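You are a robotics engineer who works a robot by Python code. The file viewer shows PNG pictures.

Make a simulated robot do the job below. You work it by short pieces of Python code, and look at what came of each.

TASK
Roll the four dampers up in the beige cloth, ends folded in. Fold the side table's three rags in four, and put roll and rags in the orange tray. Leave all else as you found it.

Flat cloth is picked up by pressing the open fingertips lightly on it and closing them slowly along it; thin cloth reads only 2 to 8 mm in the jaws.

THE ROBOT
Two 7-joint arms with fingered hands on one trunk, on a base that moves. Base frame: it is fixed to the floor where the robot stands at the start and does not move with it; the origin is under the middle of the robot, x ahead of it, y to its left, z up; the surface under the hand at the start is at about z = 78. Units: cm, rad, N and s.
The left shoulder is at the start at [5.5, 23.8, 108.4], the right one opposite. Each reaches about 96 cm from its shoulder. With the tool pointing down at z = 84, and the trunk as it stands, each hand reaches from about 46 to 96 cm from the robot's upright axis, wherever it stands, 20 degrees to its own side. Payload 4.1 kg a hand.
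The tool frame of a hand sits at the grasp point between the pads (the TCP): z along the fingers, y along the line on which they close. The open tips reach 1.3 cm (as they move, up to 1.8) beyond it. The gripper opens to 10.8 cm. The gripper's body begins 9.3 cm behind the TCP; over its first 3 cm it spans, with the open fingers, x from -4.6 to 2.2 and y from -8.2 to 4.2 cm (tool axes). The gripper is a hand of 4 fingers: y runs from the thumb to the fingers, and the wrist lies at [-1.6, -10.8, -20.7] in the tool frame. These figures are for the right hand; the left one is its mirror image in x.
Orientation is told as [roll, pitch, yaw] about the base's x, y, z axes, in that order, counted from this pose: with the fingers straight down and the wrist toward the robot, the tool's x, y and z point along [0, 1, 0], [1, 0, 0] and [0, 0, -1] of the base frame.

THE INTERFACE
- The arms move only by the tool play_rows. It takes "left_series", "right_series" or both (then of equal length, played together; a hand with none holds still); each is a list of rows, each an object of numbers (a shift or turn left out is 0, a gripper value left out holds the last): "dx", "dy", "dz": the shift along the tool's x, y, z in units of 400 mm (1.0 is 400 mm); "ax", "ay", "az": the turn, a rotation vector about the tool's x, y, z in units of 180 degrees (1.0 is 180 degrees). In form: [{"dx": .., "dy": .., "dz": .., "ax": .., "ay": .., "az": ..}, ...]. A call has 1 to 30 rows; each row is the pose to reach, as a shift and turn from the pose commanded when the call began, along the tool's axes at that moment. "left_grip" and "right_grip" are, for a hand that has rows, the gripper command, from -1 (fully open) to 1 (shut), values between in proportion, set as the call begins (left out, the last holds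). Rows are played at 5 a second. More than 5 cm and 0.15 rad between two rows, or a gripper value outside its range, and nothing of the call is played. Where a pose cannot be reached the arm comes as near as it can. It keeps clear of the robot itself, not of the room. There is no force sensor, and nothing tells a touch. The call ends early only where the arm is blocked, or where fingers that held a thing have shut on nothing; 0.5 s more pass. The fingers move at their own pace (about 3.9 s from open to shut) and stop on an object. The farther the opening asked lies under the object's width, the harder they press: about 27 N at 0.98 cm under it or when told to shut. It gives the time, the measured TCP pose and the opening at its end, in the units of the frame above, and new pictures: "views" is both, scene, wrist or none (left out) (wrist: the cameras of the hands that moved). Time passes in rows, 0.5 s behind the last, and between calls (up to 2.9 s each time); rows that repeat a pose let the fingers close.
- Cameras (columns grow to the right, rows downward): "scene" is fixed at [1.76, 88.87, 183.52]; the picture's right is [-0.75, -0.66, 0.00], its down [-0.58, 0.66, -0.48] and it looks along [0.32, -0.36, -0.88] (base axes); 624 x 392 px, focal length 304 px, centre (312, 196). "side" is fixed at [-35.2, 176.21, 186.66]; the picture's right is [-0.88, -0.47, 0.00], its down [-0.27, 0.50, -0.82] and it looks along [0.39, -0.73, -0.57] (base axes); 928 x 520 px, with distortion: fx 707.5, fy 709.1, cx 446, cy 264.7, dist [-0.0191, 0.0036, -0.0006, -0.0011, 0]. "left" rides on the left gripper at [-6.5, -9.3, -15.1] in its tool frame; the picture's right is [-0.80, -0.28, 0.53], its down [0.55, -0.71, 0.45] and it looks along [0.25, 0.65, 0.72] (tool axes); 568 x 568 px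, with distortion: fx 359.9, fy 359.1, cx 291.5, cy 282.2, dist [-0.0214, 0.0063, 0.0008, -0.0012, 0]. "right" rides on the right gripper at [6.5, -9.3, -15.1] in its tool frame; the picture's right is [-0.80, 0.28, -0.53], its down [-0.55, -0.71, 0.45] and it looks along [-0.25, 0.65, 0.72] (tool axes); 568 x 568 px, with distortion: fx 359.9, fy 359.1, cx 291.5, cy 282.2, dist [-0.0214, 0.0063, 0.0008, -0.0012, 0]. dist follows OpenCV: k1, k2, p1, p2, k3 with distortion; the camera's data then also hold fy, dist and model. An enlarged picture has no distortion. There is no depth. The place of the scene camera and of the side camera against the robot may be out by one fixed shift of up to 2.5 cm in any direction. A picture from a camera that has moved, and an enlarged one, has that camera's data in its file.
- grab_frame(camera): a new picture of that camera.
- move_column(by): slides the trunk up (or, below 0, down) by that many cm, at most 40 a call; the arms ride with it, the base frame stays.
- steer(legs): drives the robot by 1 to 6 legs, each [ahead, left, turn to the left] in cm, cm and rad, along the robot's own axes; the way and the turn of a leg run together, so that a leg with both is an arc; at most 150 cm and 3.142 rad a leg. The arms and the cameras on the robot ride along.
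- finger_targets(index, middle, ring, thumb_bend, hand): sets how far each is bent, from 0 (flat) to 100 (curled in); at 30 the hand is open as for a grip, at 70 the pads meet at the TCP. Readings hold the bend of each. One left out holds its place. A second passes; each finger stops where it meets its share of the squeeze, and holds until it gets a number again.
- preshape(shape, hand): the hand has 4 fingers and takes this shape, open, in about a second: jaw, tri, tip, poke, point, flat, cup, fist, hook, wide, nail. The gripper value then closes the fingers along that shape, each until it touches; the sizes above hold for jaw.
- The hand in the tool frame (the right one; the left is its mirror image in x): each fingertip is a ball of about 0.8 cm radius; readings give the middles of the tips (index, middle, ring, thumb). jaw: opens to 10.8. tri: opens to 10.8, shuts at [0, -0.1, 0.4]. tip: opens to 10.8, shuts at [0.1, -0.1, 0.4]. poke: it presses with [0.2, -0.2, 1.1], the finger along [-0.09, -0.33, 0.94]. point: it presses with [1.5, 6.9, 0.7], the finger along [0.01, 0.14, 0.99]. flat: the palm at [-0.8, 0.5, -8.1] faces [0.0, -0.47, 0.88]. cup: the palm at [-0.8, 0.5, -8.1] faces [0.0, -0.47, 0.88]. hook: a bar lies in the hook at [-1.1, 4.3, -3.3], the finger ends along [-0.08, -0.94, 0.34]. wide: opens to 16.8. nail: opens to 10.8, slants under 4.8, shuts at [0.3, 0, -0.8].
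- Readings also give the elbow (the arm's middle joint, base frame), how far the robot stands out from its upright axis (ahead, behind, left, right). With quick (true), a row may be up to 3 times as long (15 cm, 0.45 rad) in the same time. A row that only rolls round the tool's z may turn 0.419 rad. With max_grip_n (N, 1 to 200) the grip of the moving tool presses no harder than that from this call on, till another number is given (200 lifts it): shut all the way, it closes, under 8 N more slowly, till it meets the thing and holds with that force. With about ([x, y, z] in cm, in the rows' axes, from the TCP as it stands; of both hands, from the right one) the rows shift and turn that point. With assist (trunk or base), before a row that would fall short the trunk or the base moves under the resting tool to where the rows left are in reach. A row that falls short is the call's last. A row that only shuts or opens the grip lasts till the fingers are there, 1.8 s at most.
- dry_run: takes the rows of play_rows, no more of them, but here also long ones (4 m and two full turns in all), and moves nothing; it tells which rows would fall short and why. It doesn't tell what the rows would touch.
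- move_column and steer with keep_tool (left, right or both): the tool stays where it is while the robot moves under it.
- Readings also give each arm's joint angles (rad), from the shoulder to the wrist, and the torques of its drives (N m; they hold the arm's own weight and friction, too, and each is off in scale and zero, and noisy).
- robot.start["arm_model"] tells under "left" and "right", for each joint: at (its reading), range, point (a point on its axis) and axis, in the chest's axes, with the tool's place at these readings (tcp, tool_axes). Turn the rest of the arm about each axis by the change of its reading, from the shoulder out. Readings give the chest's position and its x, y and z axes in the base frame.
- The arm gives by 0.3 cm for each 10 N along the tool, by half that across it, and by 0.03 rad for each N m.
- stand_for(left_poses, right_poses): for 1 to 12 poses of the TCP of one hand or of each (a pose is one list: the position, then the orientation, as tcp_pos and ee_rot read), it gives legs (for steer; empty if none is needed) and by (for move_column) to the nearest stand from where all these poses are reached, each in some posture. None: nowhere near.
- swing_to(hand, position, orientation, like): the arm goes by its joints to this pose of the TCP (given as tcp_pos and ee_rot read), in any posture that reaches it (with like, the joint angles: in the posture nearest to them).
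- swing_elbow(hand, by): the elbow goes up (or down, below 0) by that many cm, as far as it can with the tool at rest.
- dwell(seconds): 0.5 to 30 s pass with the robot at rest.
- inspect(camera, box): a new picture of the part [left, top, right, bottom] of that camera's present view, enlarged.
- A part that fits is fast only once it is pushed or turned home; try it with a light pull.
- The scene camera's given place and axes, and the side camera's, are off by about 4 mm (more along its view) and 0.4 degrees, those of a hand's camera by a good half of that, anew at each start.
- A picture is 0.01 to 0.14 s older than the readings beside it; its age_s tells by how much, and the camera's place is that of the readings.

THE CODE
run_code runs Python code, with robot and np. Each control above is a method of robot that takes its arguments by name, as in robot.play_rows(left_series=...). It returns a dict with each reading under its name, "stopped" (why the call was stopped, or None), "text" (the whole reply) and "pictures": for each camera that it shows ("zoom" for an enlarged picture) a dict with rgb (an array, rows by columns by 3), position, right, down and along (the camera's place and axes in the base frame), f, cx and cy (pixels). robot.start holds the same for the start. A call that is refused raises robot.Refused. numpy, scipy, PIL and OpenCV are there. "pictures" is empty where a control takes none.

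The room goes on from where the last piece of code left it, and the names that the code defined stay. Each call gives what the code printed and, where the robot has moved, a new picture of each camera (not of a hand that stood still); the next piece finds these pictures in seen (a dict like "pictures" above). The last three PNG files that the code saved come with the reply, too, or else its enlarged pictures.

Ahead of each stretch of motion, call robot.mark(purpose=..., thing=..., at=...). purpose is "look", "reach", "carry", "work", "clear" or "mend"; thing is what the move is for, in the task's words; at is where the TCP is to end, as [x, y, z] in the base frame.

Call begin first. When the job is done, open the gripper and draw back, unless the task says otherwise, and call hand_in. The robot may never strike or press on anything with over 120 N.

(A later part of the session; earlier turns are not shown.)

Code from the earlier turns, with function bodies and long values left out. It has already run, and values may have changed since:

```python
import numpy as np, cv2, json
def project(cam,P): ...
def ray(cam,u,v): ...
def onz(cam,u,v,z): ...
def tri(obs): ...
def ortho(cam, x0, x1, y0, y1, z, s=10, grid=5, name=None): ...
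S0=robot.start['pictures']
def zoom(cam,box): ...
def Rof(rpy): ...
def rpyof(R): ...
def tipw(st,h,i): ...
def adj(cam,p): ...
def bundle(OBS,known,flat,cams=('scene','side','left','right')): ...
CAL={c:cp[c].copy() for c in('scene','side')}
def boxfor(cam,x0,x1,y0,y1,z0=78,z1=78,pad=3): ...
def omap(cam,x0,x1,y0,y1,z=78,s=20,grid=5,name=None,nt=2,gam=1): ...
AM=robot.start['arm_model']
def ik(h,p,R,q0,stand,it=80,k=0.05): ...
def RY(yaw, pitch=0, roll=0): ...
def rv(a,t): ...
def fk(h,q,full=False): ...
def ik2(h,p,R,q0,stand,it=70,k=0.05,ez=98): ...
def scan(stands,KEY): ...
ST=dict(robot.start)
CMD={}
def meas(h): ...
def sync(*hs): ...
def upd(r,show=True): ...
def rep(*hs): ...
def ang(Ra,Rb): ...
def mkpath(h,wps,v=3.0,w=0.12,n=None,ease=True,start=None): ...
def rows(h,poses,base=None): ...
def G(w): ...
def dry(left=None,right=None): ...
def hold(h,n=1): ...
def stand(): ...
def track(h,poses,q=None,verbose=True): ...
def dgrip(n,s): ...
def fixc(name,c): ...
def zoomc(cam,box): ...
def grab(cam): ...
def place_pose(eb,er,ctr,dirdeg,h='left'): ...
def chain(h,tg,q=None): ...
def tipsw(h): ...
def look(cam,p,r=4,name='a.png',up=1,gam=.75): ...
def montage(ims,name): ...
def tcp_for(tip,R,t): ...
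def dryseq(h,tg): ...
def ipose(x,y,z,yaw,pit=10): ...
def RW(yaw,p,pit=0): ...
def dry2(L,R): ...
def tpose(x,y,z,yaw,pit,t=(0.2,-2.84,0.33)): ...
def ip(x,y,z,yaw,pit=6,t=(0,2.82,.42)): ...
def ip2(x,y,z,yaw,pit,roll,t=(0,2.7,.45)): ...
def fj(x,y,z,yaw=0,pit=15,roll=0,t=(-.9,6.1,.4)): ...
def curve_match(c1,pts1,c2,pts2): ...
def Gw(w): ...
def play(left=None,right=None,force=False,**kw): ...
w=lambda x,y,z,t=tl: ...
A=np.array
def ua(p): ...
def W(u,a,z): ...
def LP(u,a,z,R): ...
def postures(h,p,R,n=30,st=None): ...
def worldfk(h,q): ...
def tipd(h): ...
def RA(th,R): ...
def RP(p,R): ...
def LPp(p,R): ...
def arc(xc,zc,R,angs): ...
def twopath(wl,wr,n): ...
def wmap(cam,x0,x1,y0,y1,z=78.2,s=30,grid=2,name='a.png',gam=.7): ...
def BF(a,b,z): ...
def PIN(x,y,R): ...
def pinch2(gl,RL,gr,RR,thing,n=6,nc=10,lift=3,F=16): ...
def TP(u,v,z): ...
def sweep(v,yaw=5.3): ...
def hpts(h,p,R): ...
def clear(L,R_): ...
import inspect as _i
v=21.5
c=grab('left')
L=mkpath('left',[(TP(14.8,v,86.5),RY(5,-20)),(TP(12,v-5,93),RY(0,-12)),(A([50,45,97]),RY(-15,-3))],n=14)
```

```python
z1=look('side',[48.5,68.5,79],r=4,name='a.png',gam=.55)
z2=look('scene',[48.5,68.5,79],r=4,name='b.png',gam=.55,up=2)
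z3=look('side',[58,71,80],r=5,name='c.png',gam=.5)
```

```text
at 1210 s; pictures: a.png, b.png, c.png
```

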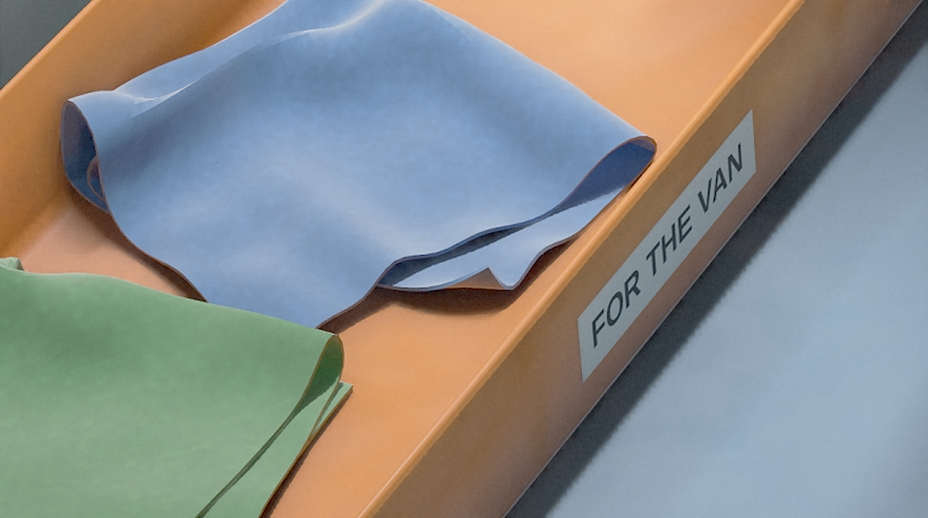

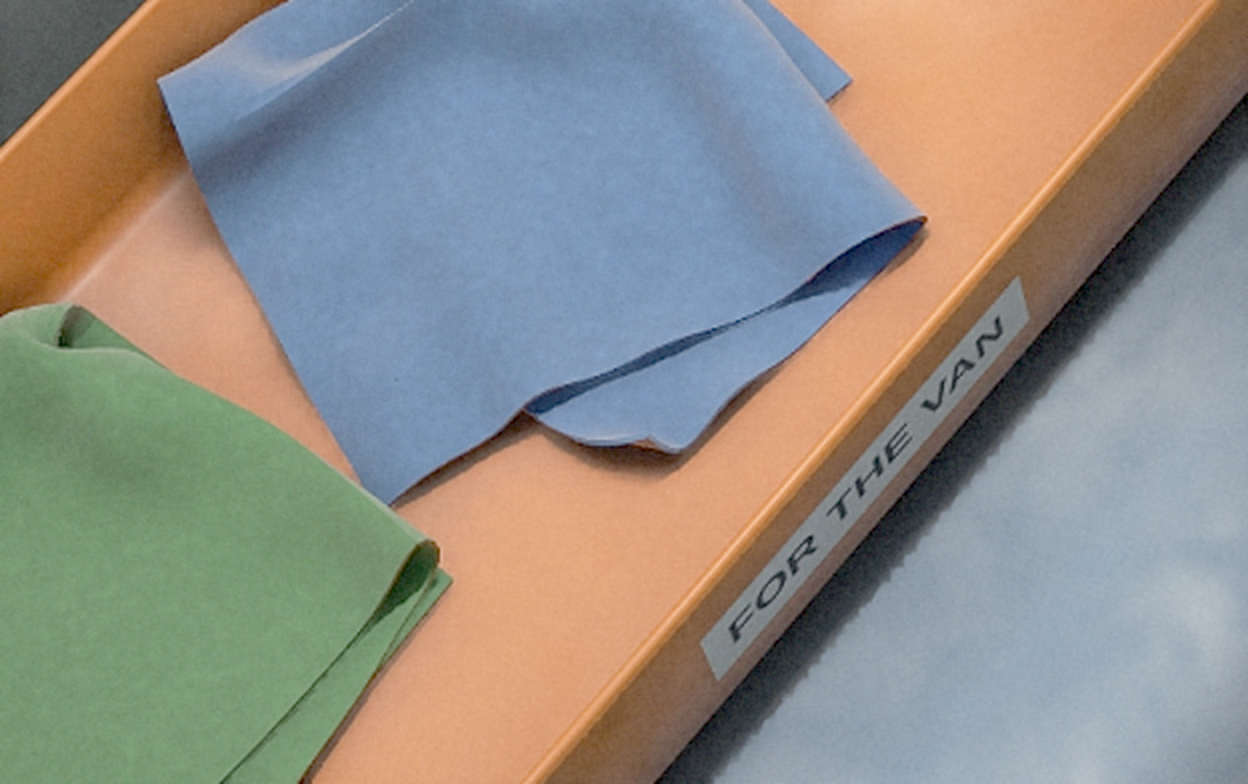

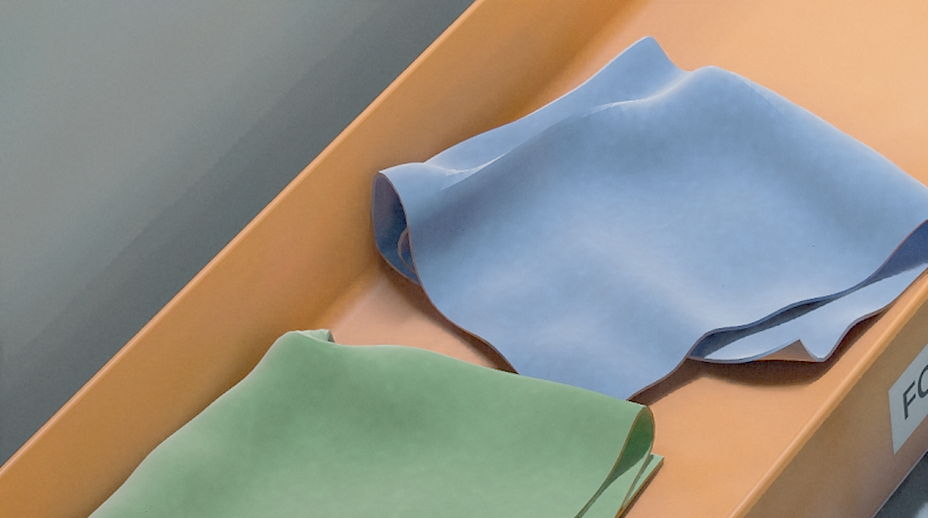

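```python
omap('side',34,68,-42,-8,z=78.6,s=24,name='a.png',gam=.7)
omap('scene',34,68,-42,-8,z=78.6,s=24,name='b.png',gam=.7)
z3=look('side',[50,-25,79],r=10,name='c.png',gam=.7)
```

```text
at 1210 s; pictures: a.png, b.png, c.png
```

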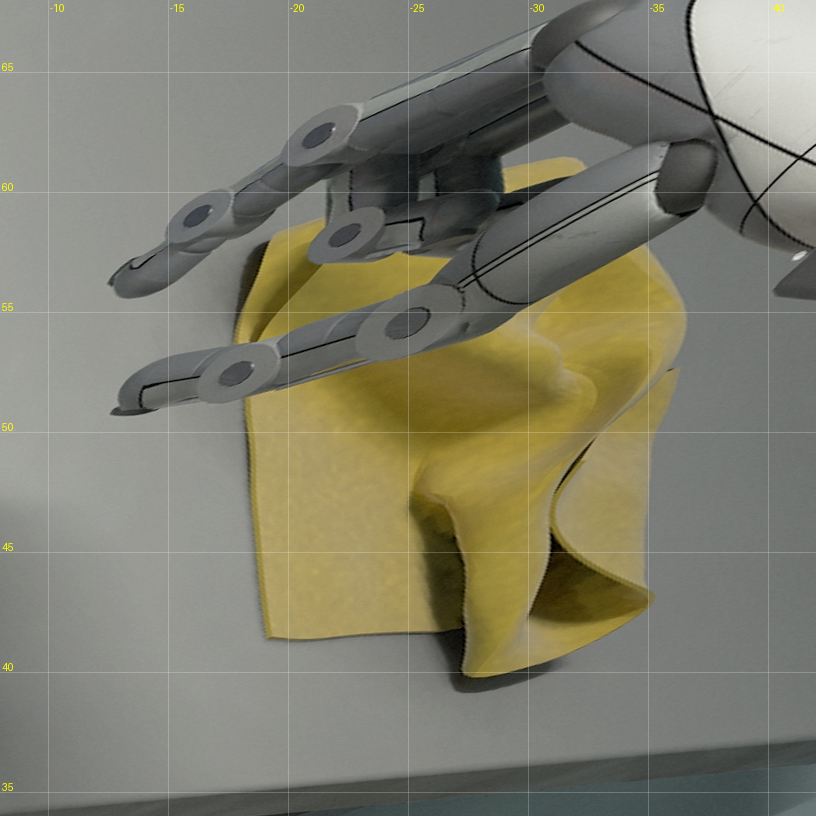

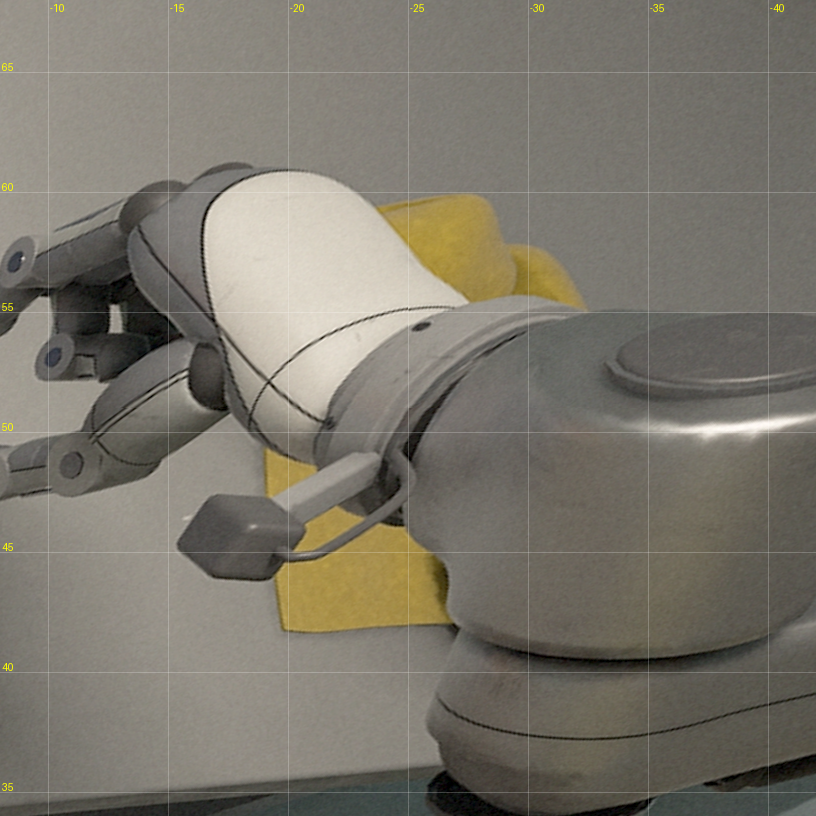

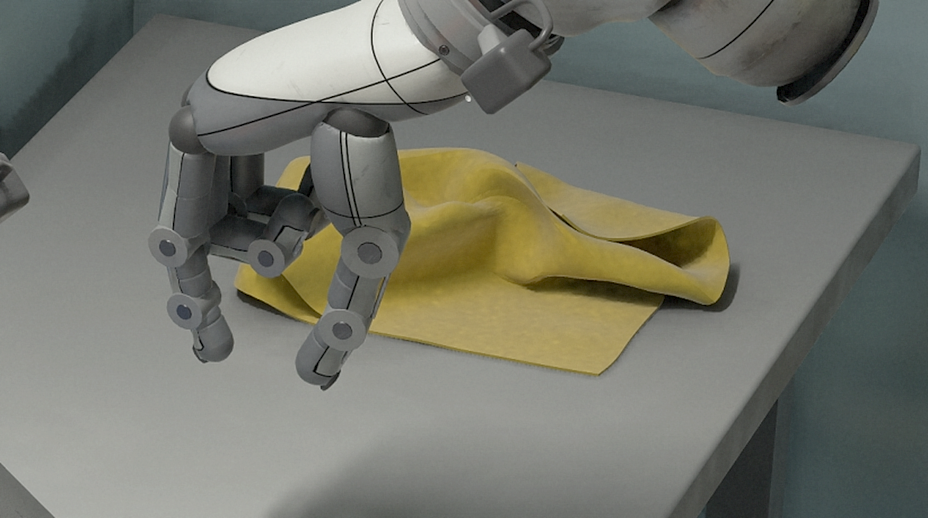

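```python
for yw in (-15,-25,-35):
    wl=[(A([48,36,95]),RY(-18,-2)),(A([46.5,17,91]),RY(yw)),(A([46,-8,86.5]),RY(yw)),(A([46,-22,83.5]),RY(yw))]
    wr=[(A([49,3,101]),RY(5,-5)),(A([53,3,115]),RY(5,-10)),(A([54,3,121]),RY(5,-14)),(A([54,3,122]),RY(5,-15))]
    L,R_=twopath(wl,wr,28)
    print(yw,clear(L,R_),dry2(L,R_))
```

```text
-15 (np.float64(12.6), 13) left hand would fall short: row 12, 13, 14, 15, 16, 17, 18, 19, 20, 21, 22, 23, 24, 25, 26, 27, 28 (row 12: joint 5, 7 at its end (1 is at the shoulder); short by 3.2 cm and 0.017 rad; the last pose is in reach with the trunk moved by -20.0 cm; with assist the robot looks for a place from which the rows are in reach)
-25 (np.float64(12.9), 17) left hand would fall short: row 15, 16, 17, 18, 19, 20, 21, 22, 23, 24, 25, 26, 27, 28 (row 15: joint 5, 7 at its end (1 is at the shoulder); short by 2.1 cm and 0.017 rad; the last pose is in reach with the trunk moved by -20.0 cm; with assist the robot looks for a place from which the rows are in reach)
-35 (np.float64(12.3), 18) left hand would fall short: row 19, 20, 21, 22, 23, 24, 25, 26, 27, 28 (row 19: joint 5, 7 at its end (1 is at the shoulder); short by 2.1 cm and 0.017 rad; the last pose is in reach with the trunk moved by -20.0 cm; with assist the robot looks for a place from which the rows are in reach)
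at 1210 s; pictures: scene, side
```

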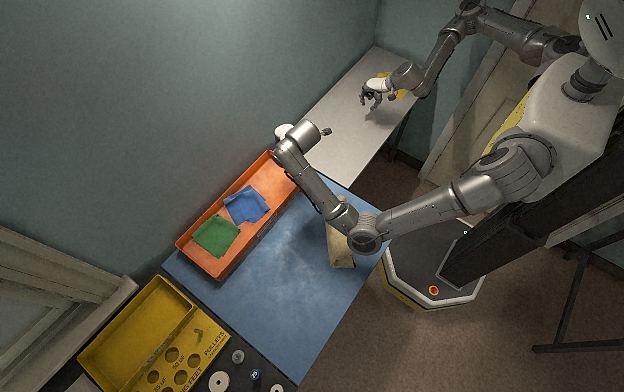

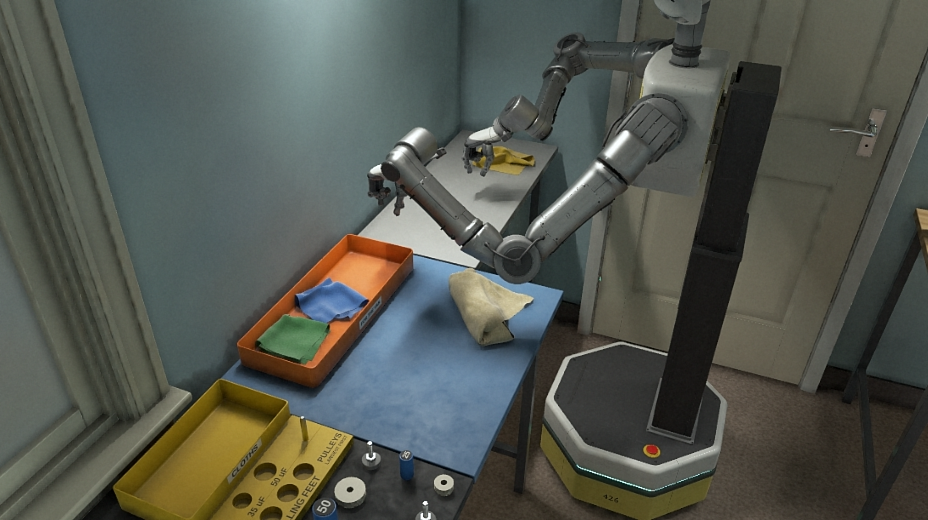

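```python
rep('left')
for yw in (-50,-65,-80,-95):
    wl=[(A([48,36,95]),RY(-25,-2)),(A([46.5,17,91]),RY(yw*.8)),(A([45,-8,86.5]),RY(yw)),(A([44.5,-23,83.5]),RY(yw)),(A([44.5,-23.5,79]),RY(yw))]
    wr=[(A([49,3,101]),RY(5,-5)),(A([53,3,115]),RY(5,-10)),(A([54,3,121]),RY(5,-14)),(A([54,3,122]),RY(5,-15)),(A([54,3,122]),RY(5,-15))]
    L,R_=twopath(wl,wr,30)
    print(yw,clear(L,R_),dry2(L,R_))
print(AM['left']['range'])
for o in postures('right',A([46,-22,79]),RY(0),n=40): print(o)
```

```text
left [49.99 44.99 97.06] cmd [50. 45. 97.] rpy [  0.11  -3.32 -15.01] w 4.25 elb [11.3, 53.2, 98.2] 
   tips [[0.06, 3.01, 0.51], [1.02, -0.44, -5.11], [2.66, -0.82, -6.04], [0.29, -3.13, 0.35]] 
   q [0.52, 0.618, 0.183, 1.644, -2.354, 1.548, 2.906] tq [17.77, 10.7, 4.02, 6.46, 1.3, -1.12, -0.05]
-50 (np.float64(11.9), 18) left hand would fall short: row 25, 26, 27, 28, 29, 30 (row 25: the arm would meet the robot's body; short by 3.3 cm and 0.0 rad; the last pose is in reach with the trunk moved by -25.0 cm; with assist the robot looks for a place from which the rows are in reach)
-65 (np.float64(10.4), 19) every row is in reach
-80 (np.float64(8.8), 19) left hand would fall short: row 28, 29, 30 (row 28: the arm would meet the robot's body; short by 1.6 cm and 0.0 rad; the last pose is in reach with the trunk moved by -20.0 cm; with assist the robot looks for a place from which the rows are in reach)
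-95 (np.float64(7.3), 19) left hand would fall short: row 26, 27, 28, 29, 30 (row 26: the arm would meet the robot's body; short by 0.8 cm and 0.0 rad; the last pose is in reach with the trunk moved by -15.0 cm; with assist the robot looks for a place from which the rows are in reach)
[[-1.15192, 2.96706], [-0.40143, 2.56563], [-2.56563, 2.56563], [0.03491, 2.51327], [-2.86234, 2.86234], [-2.00713, 2.00713], [-3.00197, 3.00197]]
(array([ 0.12,  0.46, -0.24,  1.97,  0.2 , -1.37,  0.49]), np.float64(0.5388266221304525), array([  4.3 , -32.27,  88.62]))
(array([ 0.28,  0.96, -0.74,  2.01,  0.31, -1.14,  1.08]), np.float64(0.506682805465541), array([  9.14, -45.45, 100.82]))
(array([ 0.84,  1.23, -1.26,  1.84, -2.51,  0.86, -1.89]), np.float64(0.35404947557944855), array([ 18.86, -47.37, 116.66]))
(array([ 0.36, -0.3 ,  0.53,  1.91, -0.18, -1.46, -0.42]), np.float64(0.1022255098957765), array([ 9.31, -4.99, 88.81]))
at 1210 s; pictures: scene, side
```

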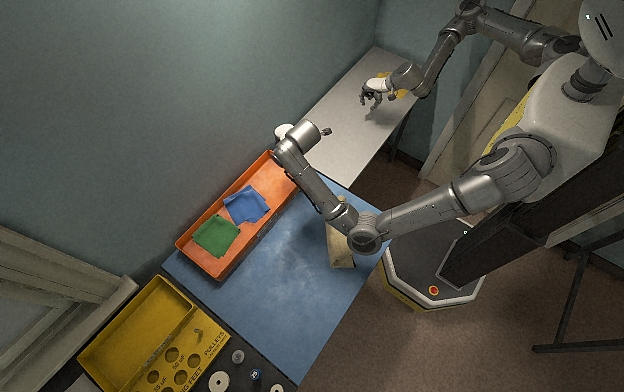

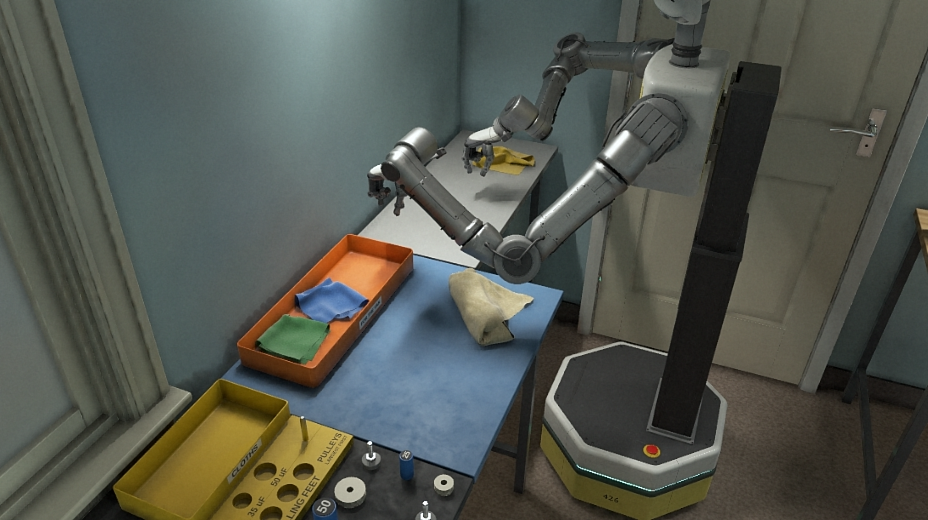

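```python
cs=adj(S0['scene'],CAL['scene'])
for uv in [(533,348),(612,348),(560,345)]: print(uv,onz(cs,*uv,2))
print({k:v for k,v in ST.items() if 'left' not in k and 'right' not in k and k not in('text','pictures')})
```

```text
(533, 348) [-82.16   6.5    2.  ]
(612, 348) [-113.55  -21.19    2.  ]
(560, 345) [-92.36  -4.41   2.  ]
{'stopped': None, 't': 1209.7, 'robot x, y, heading': [-14.0, 6.68, 0.08], 'stands out': [72.0, 29.0, 52.0, 50.0], 'chest position': [-13.45, 6.59, 122.71], 'chest axes': [[0.997, 0.0768, -0.0042], [-0.0768, 0.997, -0.0008], [0.0041, 0.0011, 1.0]], 'arm_model': {'left': {'at': [-0.74386, 0.74979, 1.29015, 2.30279, 1.54549, -1.59436, -0.18309], 'range': [[-1.15192, 2.96706], [-0.40143, 2.56563], [-2.56563, 2.56563], [0.03491, 2.51327], [-2.86234, 2.86234], [-2.00713, 2.00713], [-3.00197, 3.00197]], 'point': [[6.79, 16.33, 0.08], [5.31, 23.52, 0.64], [-1.68, 30.55, -5.15], [-16.46, 49.45, -17.5], [-8.75, 54.44, -11.4], [7.56, 64.87, 1.7], [10.89, 64.88, -2.67]], 'axis': [[0.0006, -0.9547, -0.2976], [0.7372, 0.2015, -0.6449], [0.6087, -0.6124, 0.5044], [0.6271, -0.0181, -0.7787], [-0.7684, -0.1786, -0.6146], [0.1438, -0.9839, 0.1062], [-0.6054, -0.0025, 0.7959]], 'slides': [False, False, False, False, False, False, False], 'tcp': [18.48, 63.32, -18.95], 'tool_axes': [[0.0012, 1.0, 0.0041], [1.0, -0.0012, 0.0045], [0.0045, 0.0041, -1.0]]}, 'right': {'at': [1.82038, 0.51487, -1.1671, 1.70938, -1.90695, 1.67325, -1.60658], 'range': [[-1.15192, 2.96706], [-0.40143, 2.56563], [-2.56563, 2.56563], [0.03491, 2.51327], [-2.86234, 2.86234], [-2.00713, 2.00713], [-3.00197, 3.00197]], 'point': [[6.79, -16.8, 0.01], [8.89, -23.37, 2.59], [19.76, -24.9, 5.98], [45.41, -25.35, 14.35], [47.99, -14.84, 16.44], [41.94, 7.68, 14.84], [45.28, 7.7, 10.46]], 'axis':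 [[-0.0006, -0.956, 0.2934], [0.2489, -0.2843, -0.9259], [0.9461, -0.133, 0.2952], [-0.3102, -0.1115, 0.9441], [-0.0389, 0.9938, 0.1045], [-0.7944, 0.0327, -0.6065], [0.6069, 0.0044, -0.7947]], 'slides': [False, False, False, False, False, False, False], 'tcp': [52.89, 9.39, -5.79], 'tool_axes': [[-0.0051, 1.0, 0.0017], [1.0, 0.0051, 0.0064], [0.0064, 0.0017, -1.0]]}}}
at 1210 s; pictures: none, as the robot has not moved
```

```python
stn=(-18.5,21,0.0,122.7)
q=np.array(ST['right_joint angles'])
s0=stand()
def simpath(h,q,poses,sts):
    el=[]
    for (p,R),s in zip(poses,sts):
        q,e,m,pts=ik2(h,p,R,q,s,it=14,k=0,ez=0);el.append((*pts[3],e,m))
    return q,np.array(el)
sts=[tuple(A(s0)+(A(stn)-A(s0))*t) for t in np.linspace(0,1,10)]
q1,el=simpath('right',q,[CMD['right']]*10,sts);print(q1,el[-1])
P=mkpath('right',[(A([46,-12,87]),RY(0)),(A([46,-22,83]),RY(0)),(A([46,-22,79]),RY(0))],n=15)
q2,el=simpath('right',q1,P,[stn]*15);print(q2,el[-1],el[:,1].min())
# worst case elbow over the whole self-motion
print([ (o[2].round(0)) for o in postures('right',A([46,-22,79]),RY(0),n=40,st=stn)])
```

```text
[ 1.18  1.02 -1.61  2.02  0.47 -1.03  1.6 ] [ 18.77 -28.16 119.47   0.     0.49]
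[ 0.93  1.27 -1.63  1.67  0.44 -0.49  1.45] [  9.34 -35.71 118.31   0.     0.84] -36.32391265203099
[array([  2., -32., 102.]), array([ 12., -34., 121.]), array([15.,  3., 95.]), array([ 24.,   7., 109.]), array([  2., -24.,  93.])]
at 1210 s; pictures: none, as the robot has not moved
```

```python
robot.mark(purpose='reach',thing='yellow rag',at=[46,-21.5,84])
r=robot.steer(legs=[[-3.9,14.5,-0.08]],keep_tool='right');upd(r);sync()
print(r['stopped'],stand());rep()
P=mkpath('right',[(A([46,-10,88]),RY(0)),(A([46,-21.5,84]),RY(-3))],n=12)
play(None,P,rw=4.0)
rep('right')
wmap('right',36,62,-38,-12,s=32,name='a.png')
omap('side',34,68,-42,-8,z=78.6,s=24,name='b.png',gam=.7)
```

```text
None (-17.99, 20.93, -0.005, 122.71)
left [48.23 54.25 97.12] cmd [48.23 54.25 97.12] rpy [  0.11  -3.32 -19.42] w 4.25 elb [10.3, 65.5, 98.2] 
   tips [[0.06, 3.01, 0.51], [1.02, -0.44, -5.11], [2.66, -0.82, -6.04], [0.29, -3.13, 0.35]] 
   q [0.522, 0.618, 0.183, 1.644, -2.354, 1.548, 2.908] tq [18.63, 10.31, 3.56, 6.7, 1.27, -1.17, 0.0]
right [45.9   3.27 89.02] cmd [45.9   3.27 89.02] rpy [ 0.   -2.81  5.1 ] w 2.55 elb [18.8, -28.2, 119.7] 
   tips [[0.03, 2.0, 0.46], [-0.91, -0.4, -5.1], [-2.73, -0.8, -6.02], [-0.13, -2.16, 0.28]] 
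   q [1.185, 1.028, -1.616, 2.044, 0.463, -1.04, 1.614] tq [21.25, 9.14, 11.25, 2.47, -1.13, -0.07, -0.29]
right [ 45.97 -21.45  84.  ] cmd [ 46.  -21.5  84. ] rpy [-0.23  0.   -3.09] w 3.85 elb [8.7, -36.4, 122.1] 
   tips [[0.02, 2.71, 0.59], [-0.91, -0.4, -5.1], [-2.73, -0.8, -6.02], [-0.12, -2.84, 0.34]] 
   q [1.016, 1.349, -1.642, 1.813, 0.503, -0.604, 1.464] tq [17.48, 12.81, 10.57, 1.61, -0.84, 0.02, -0.23]
at 1217 s; pictures: scene, right, left, side, a.png, b.png
```

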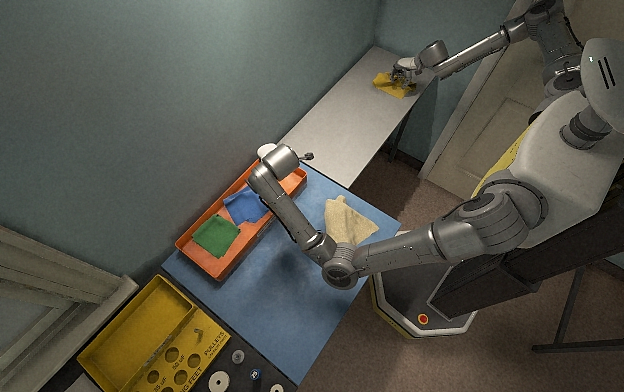

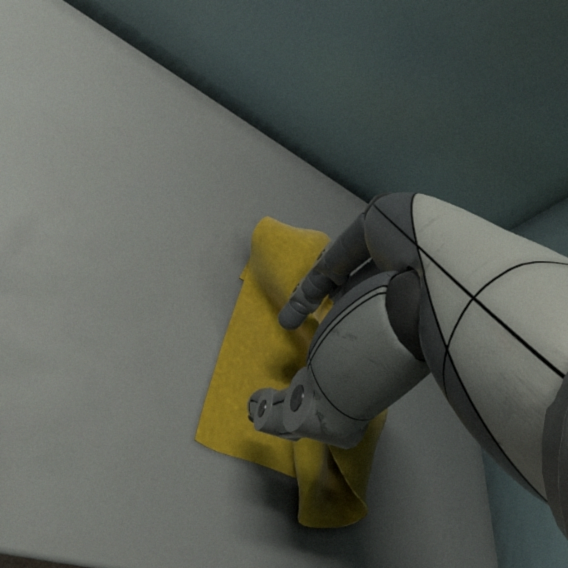

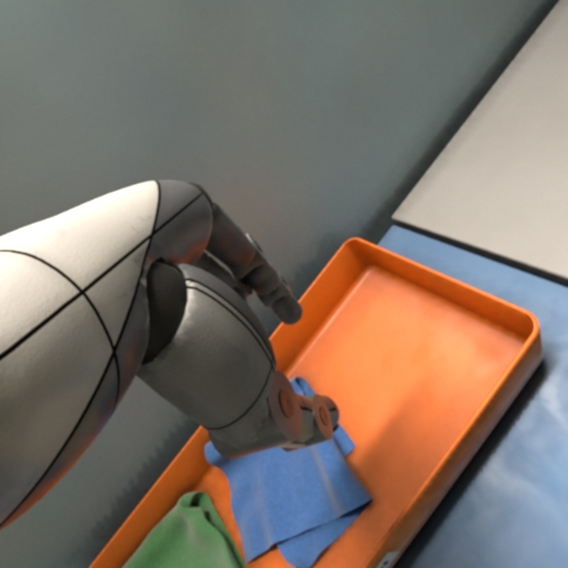

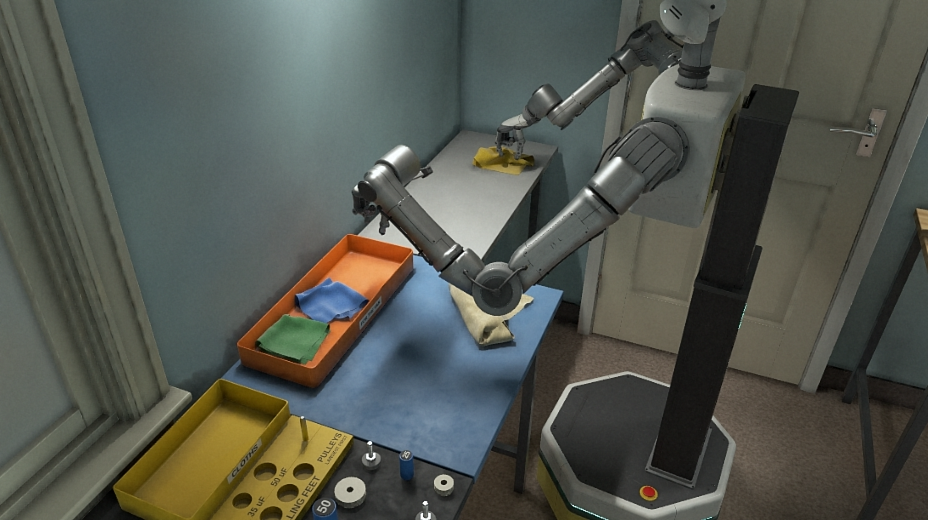

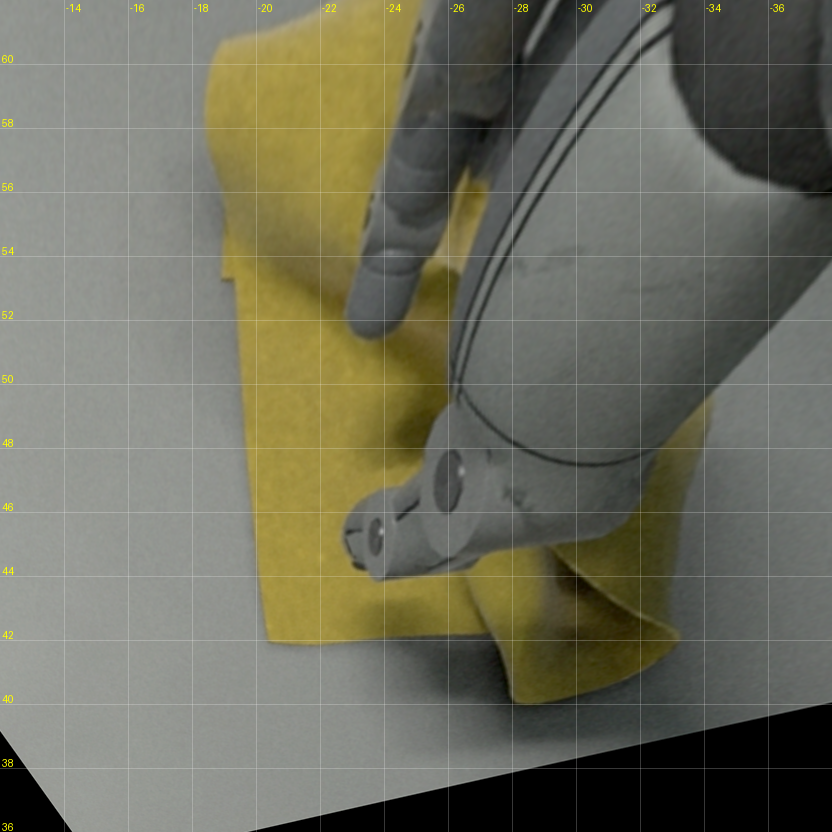

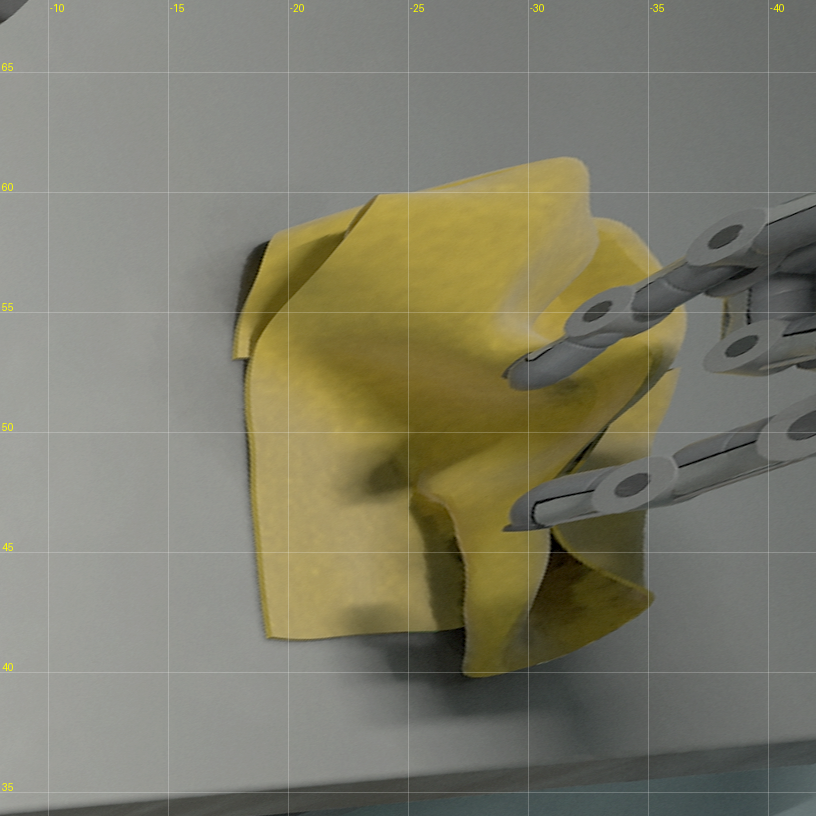

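```python
g=A([46.45,-22.1,78.95]);Rg=RY(2)
robot.mark(purpose='reach',thing='yellow rag',at=list(g))
play(None,mkpath('right',[(g,Rg)],n=6),rw=4.2)
print(tipsw('right'))
play(None,hold('right',13),right_grip=1,max_grip_n=7)
print(tipd('right'))
robot.mark(purpose='work',thing='yellow rag',at=list(g+[0,2,5]))
play(None,hold('right',2)+mkpath('right',[(g+[0,2,5],Rg)],n=6),right_grip=1,max_grip_n=16)
print(tipd('right'),ST['right_elbow'])
look('side',g+[0,0,2],r=12,name='a.png',gam=.7);look('right',CMD['right'][0],r=8,name='b.png',gam=.7)
```

```text
[array([ 49.28, -21.81,  78.98]), array([ 43.56, -22.31,  79.07])]
1.06
1.24 [9.4, -36.1, 122.1]
at 1226 s; pictures: scene, right, side, a.png, b.png
```

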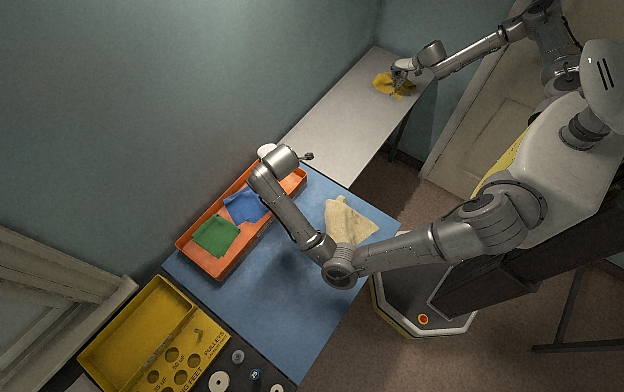

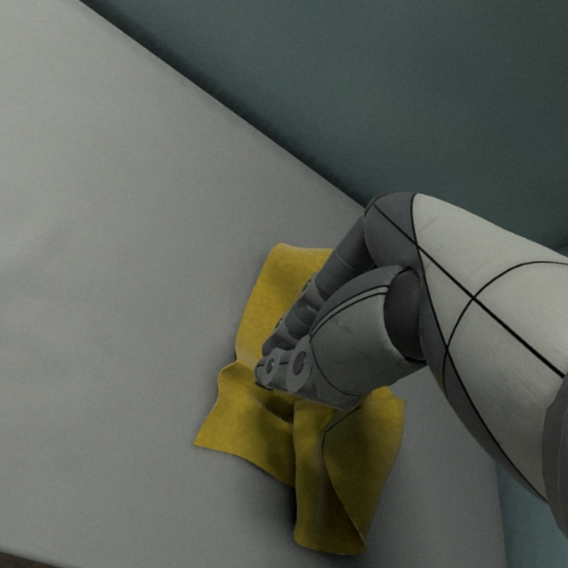

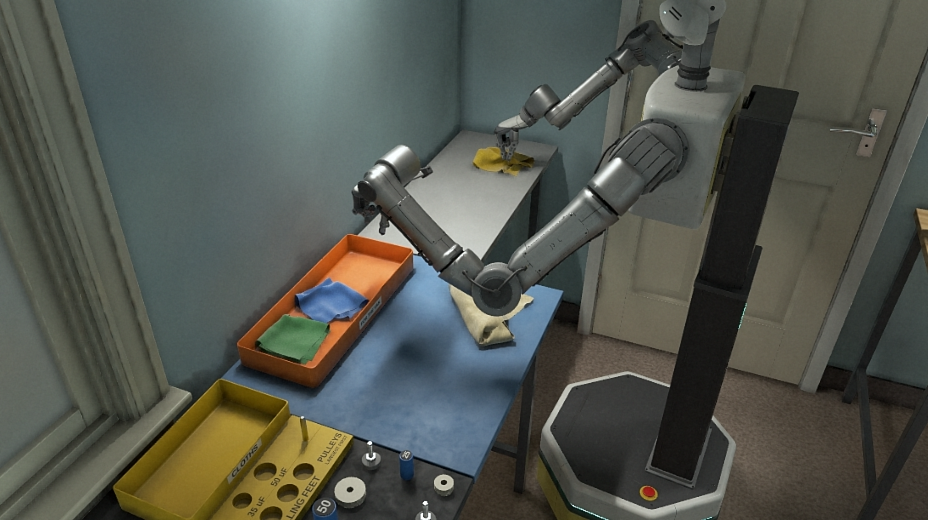

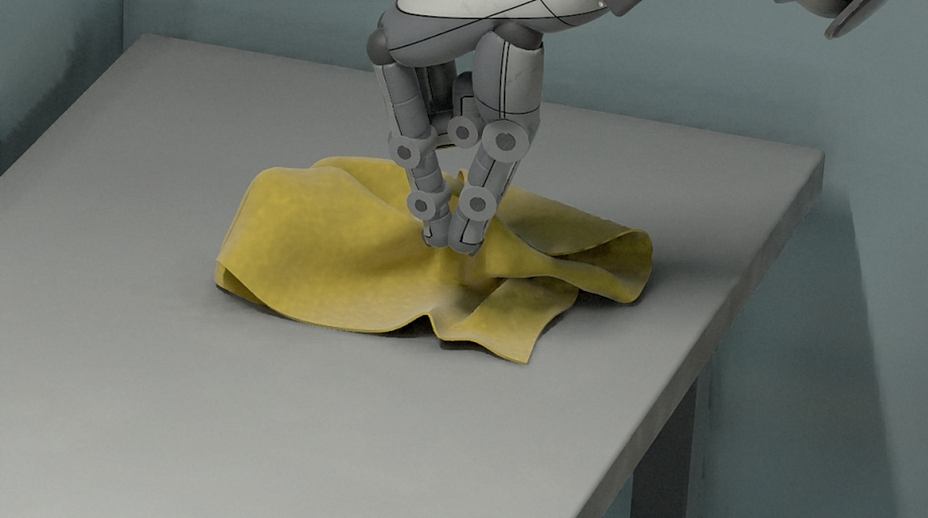

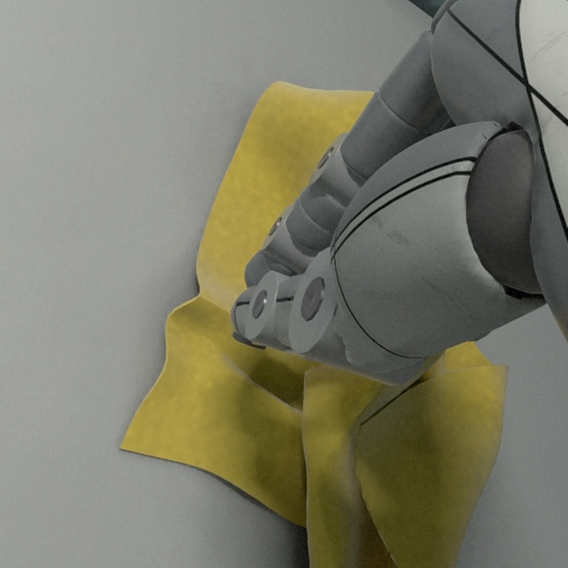

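```python
wmap('right',38,56,-30,-14,s=50,name='a.png')
omap('side',38,56,-30,-14,z=78.3,s=50,grid=2,name='b.png',gam=.7)
print(ST['right_joint torques'])
```

```text
[18.42, 12.92, 10.38, 0.93, -0.65, 0.21, -0.31]
at 1226 s; pictures: a.png, b.png
```

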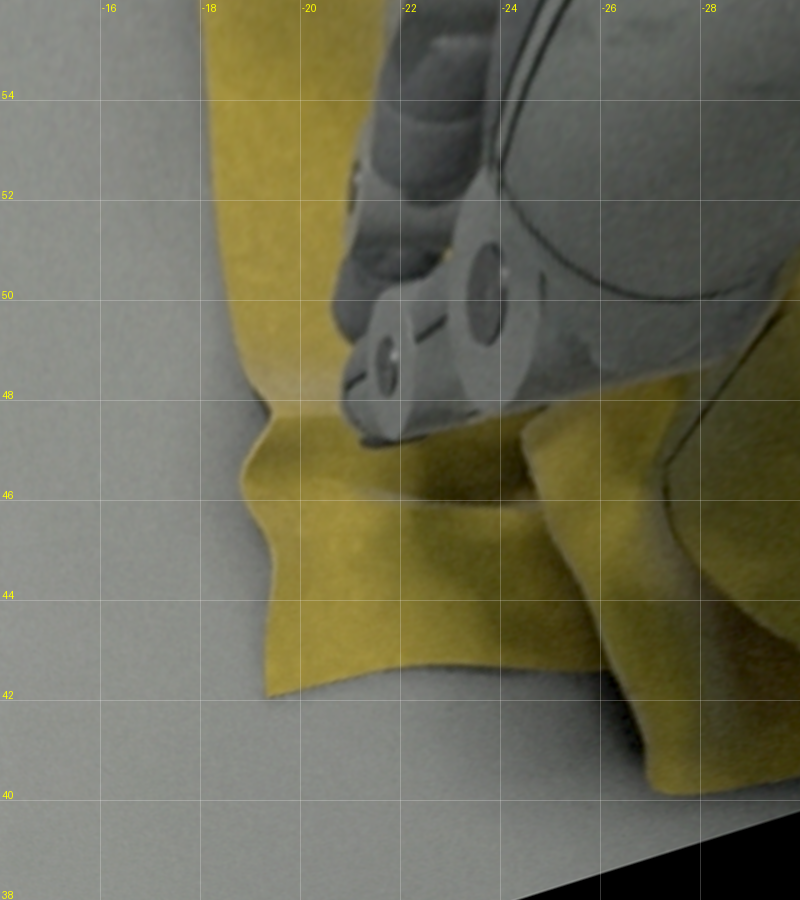

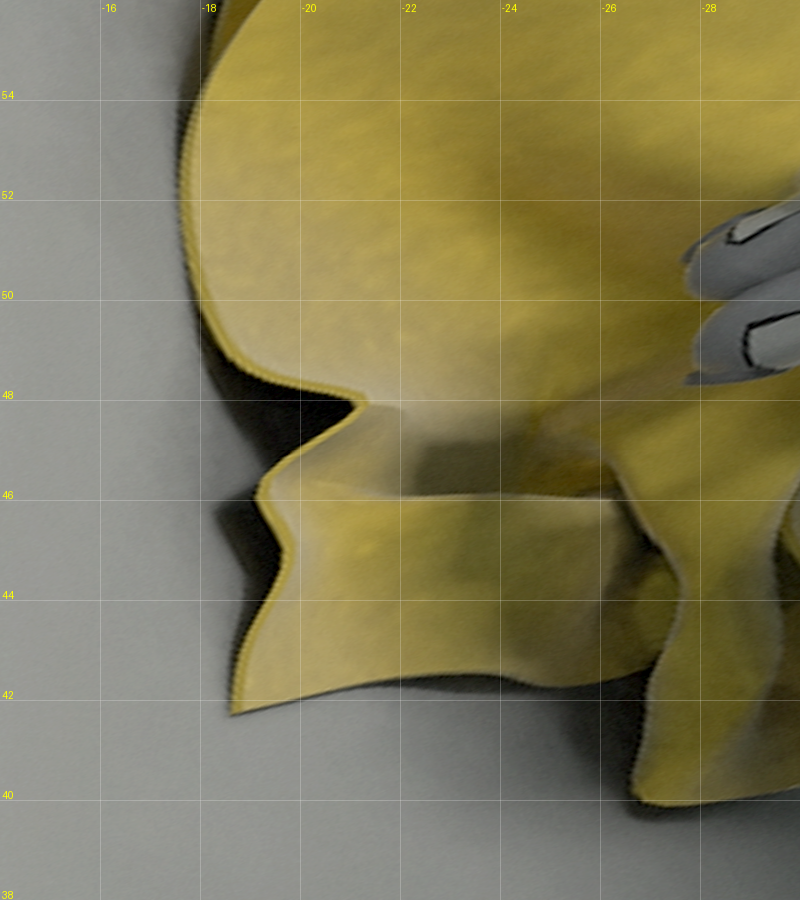

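```python
g=A([46.95,-21.2,78.9]);Rg=RY(0)
robot.mark(purpose='mend',thing='yellow rag',at=list(g))
play(None,hold('right',3)+mkpath('right',[(g+[0,0,3],Rg),(g,Rg)],n=8),rw=4.0)
print(tipsw('right'))
play(None,hold('right',12),right_grip=1,max_grip_n=7)
print(tipd('right'))
look('side',g+[0,0,1],r=8,name='a.png',gam=.7);look('right',CMD['right'][0],r=6,name='b.png',gam=.7)
```

```text
[array([ 49.73, -21.15,  78.91]), array([ 44.07, -21.38,  79.08])]
1.65
at 1234 s; pictures: scene, right, side, a.png, b.png
```

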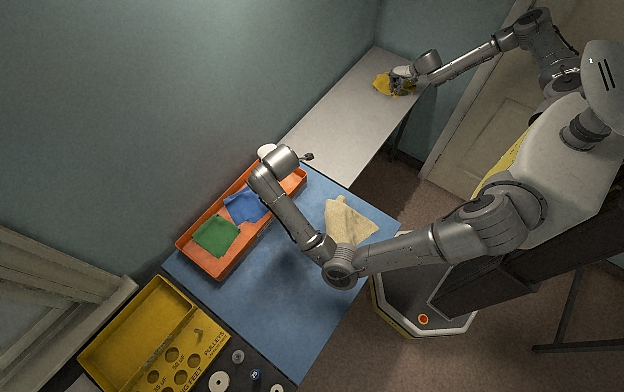

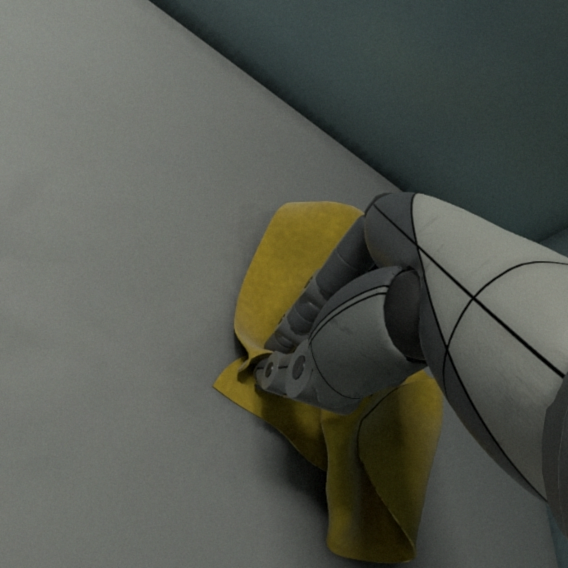

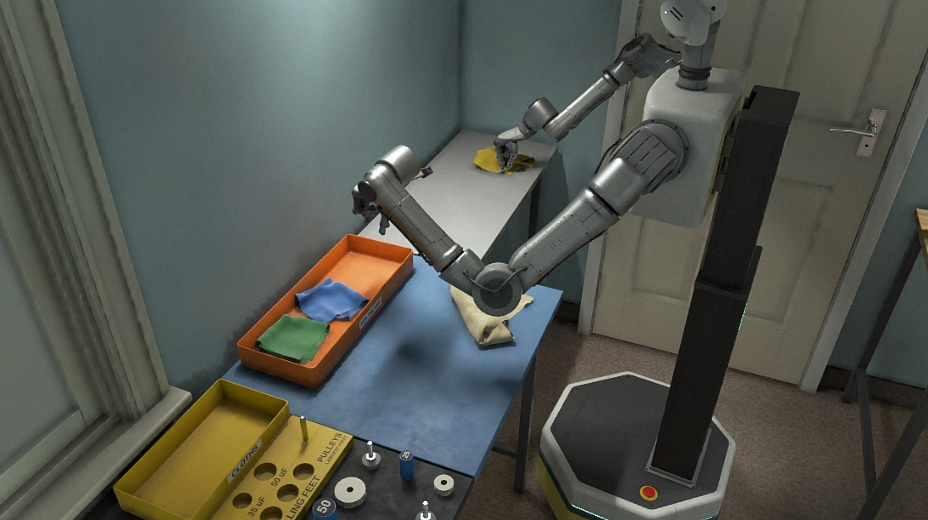

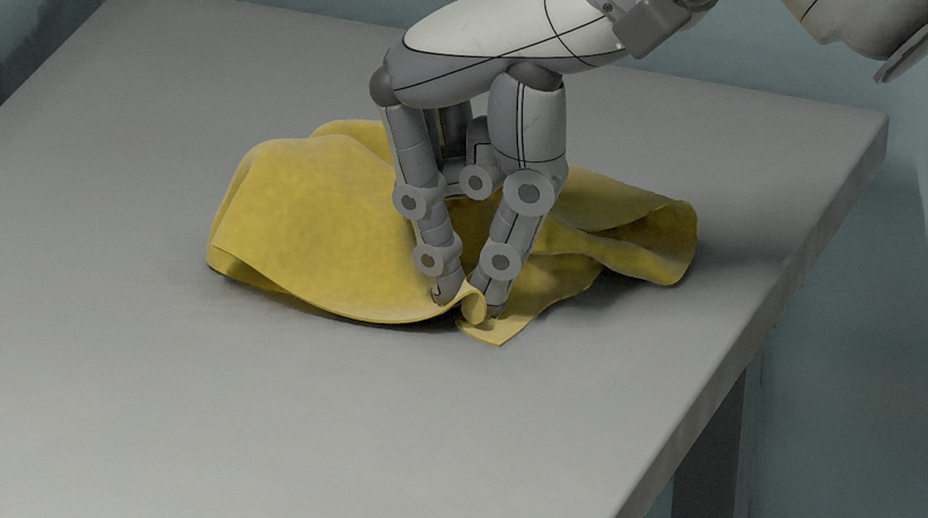

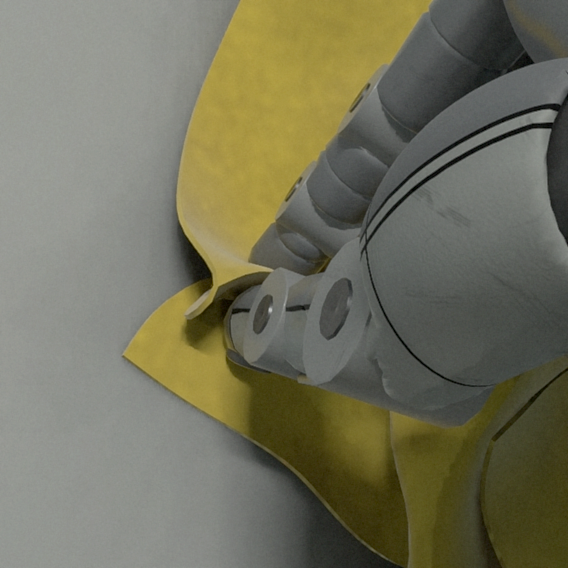

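```python
robot.mark(purpose='work',thing='yellow rag',at=[47,12,101])
P=hold('right',2)+mkpath('right',[(g+[0,1.5,5],RY(0)),(A([47,-10,94]),RY(5)),(A([47,12,101]),RY(15))],n=22)
play(None,P,right_grip=1,max_grip_n=15)
print(tipd('right'),ST['right_elbow'])
look('side',[47,8,89],r=17,name='a.png',gam=.7);look('scene',[47,8,89],r=17,name='b.png',gam=.7,up=2)
```

```text
1.54 [22.8, -23.1, 128.7]
at 1241 s; pictures: scene, right, side, a.png, b.png
```

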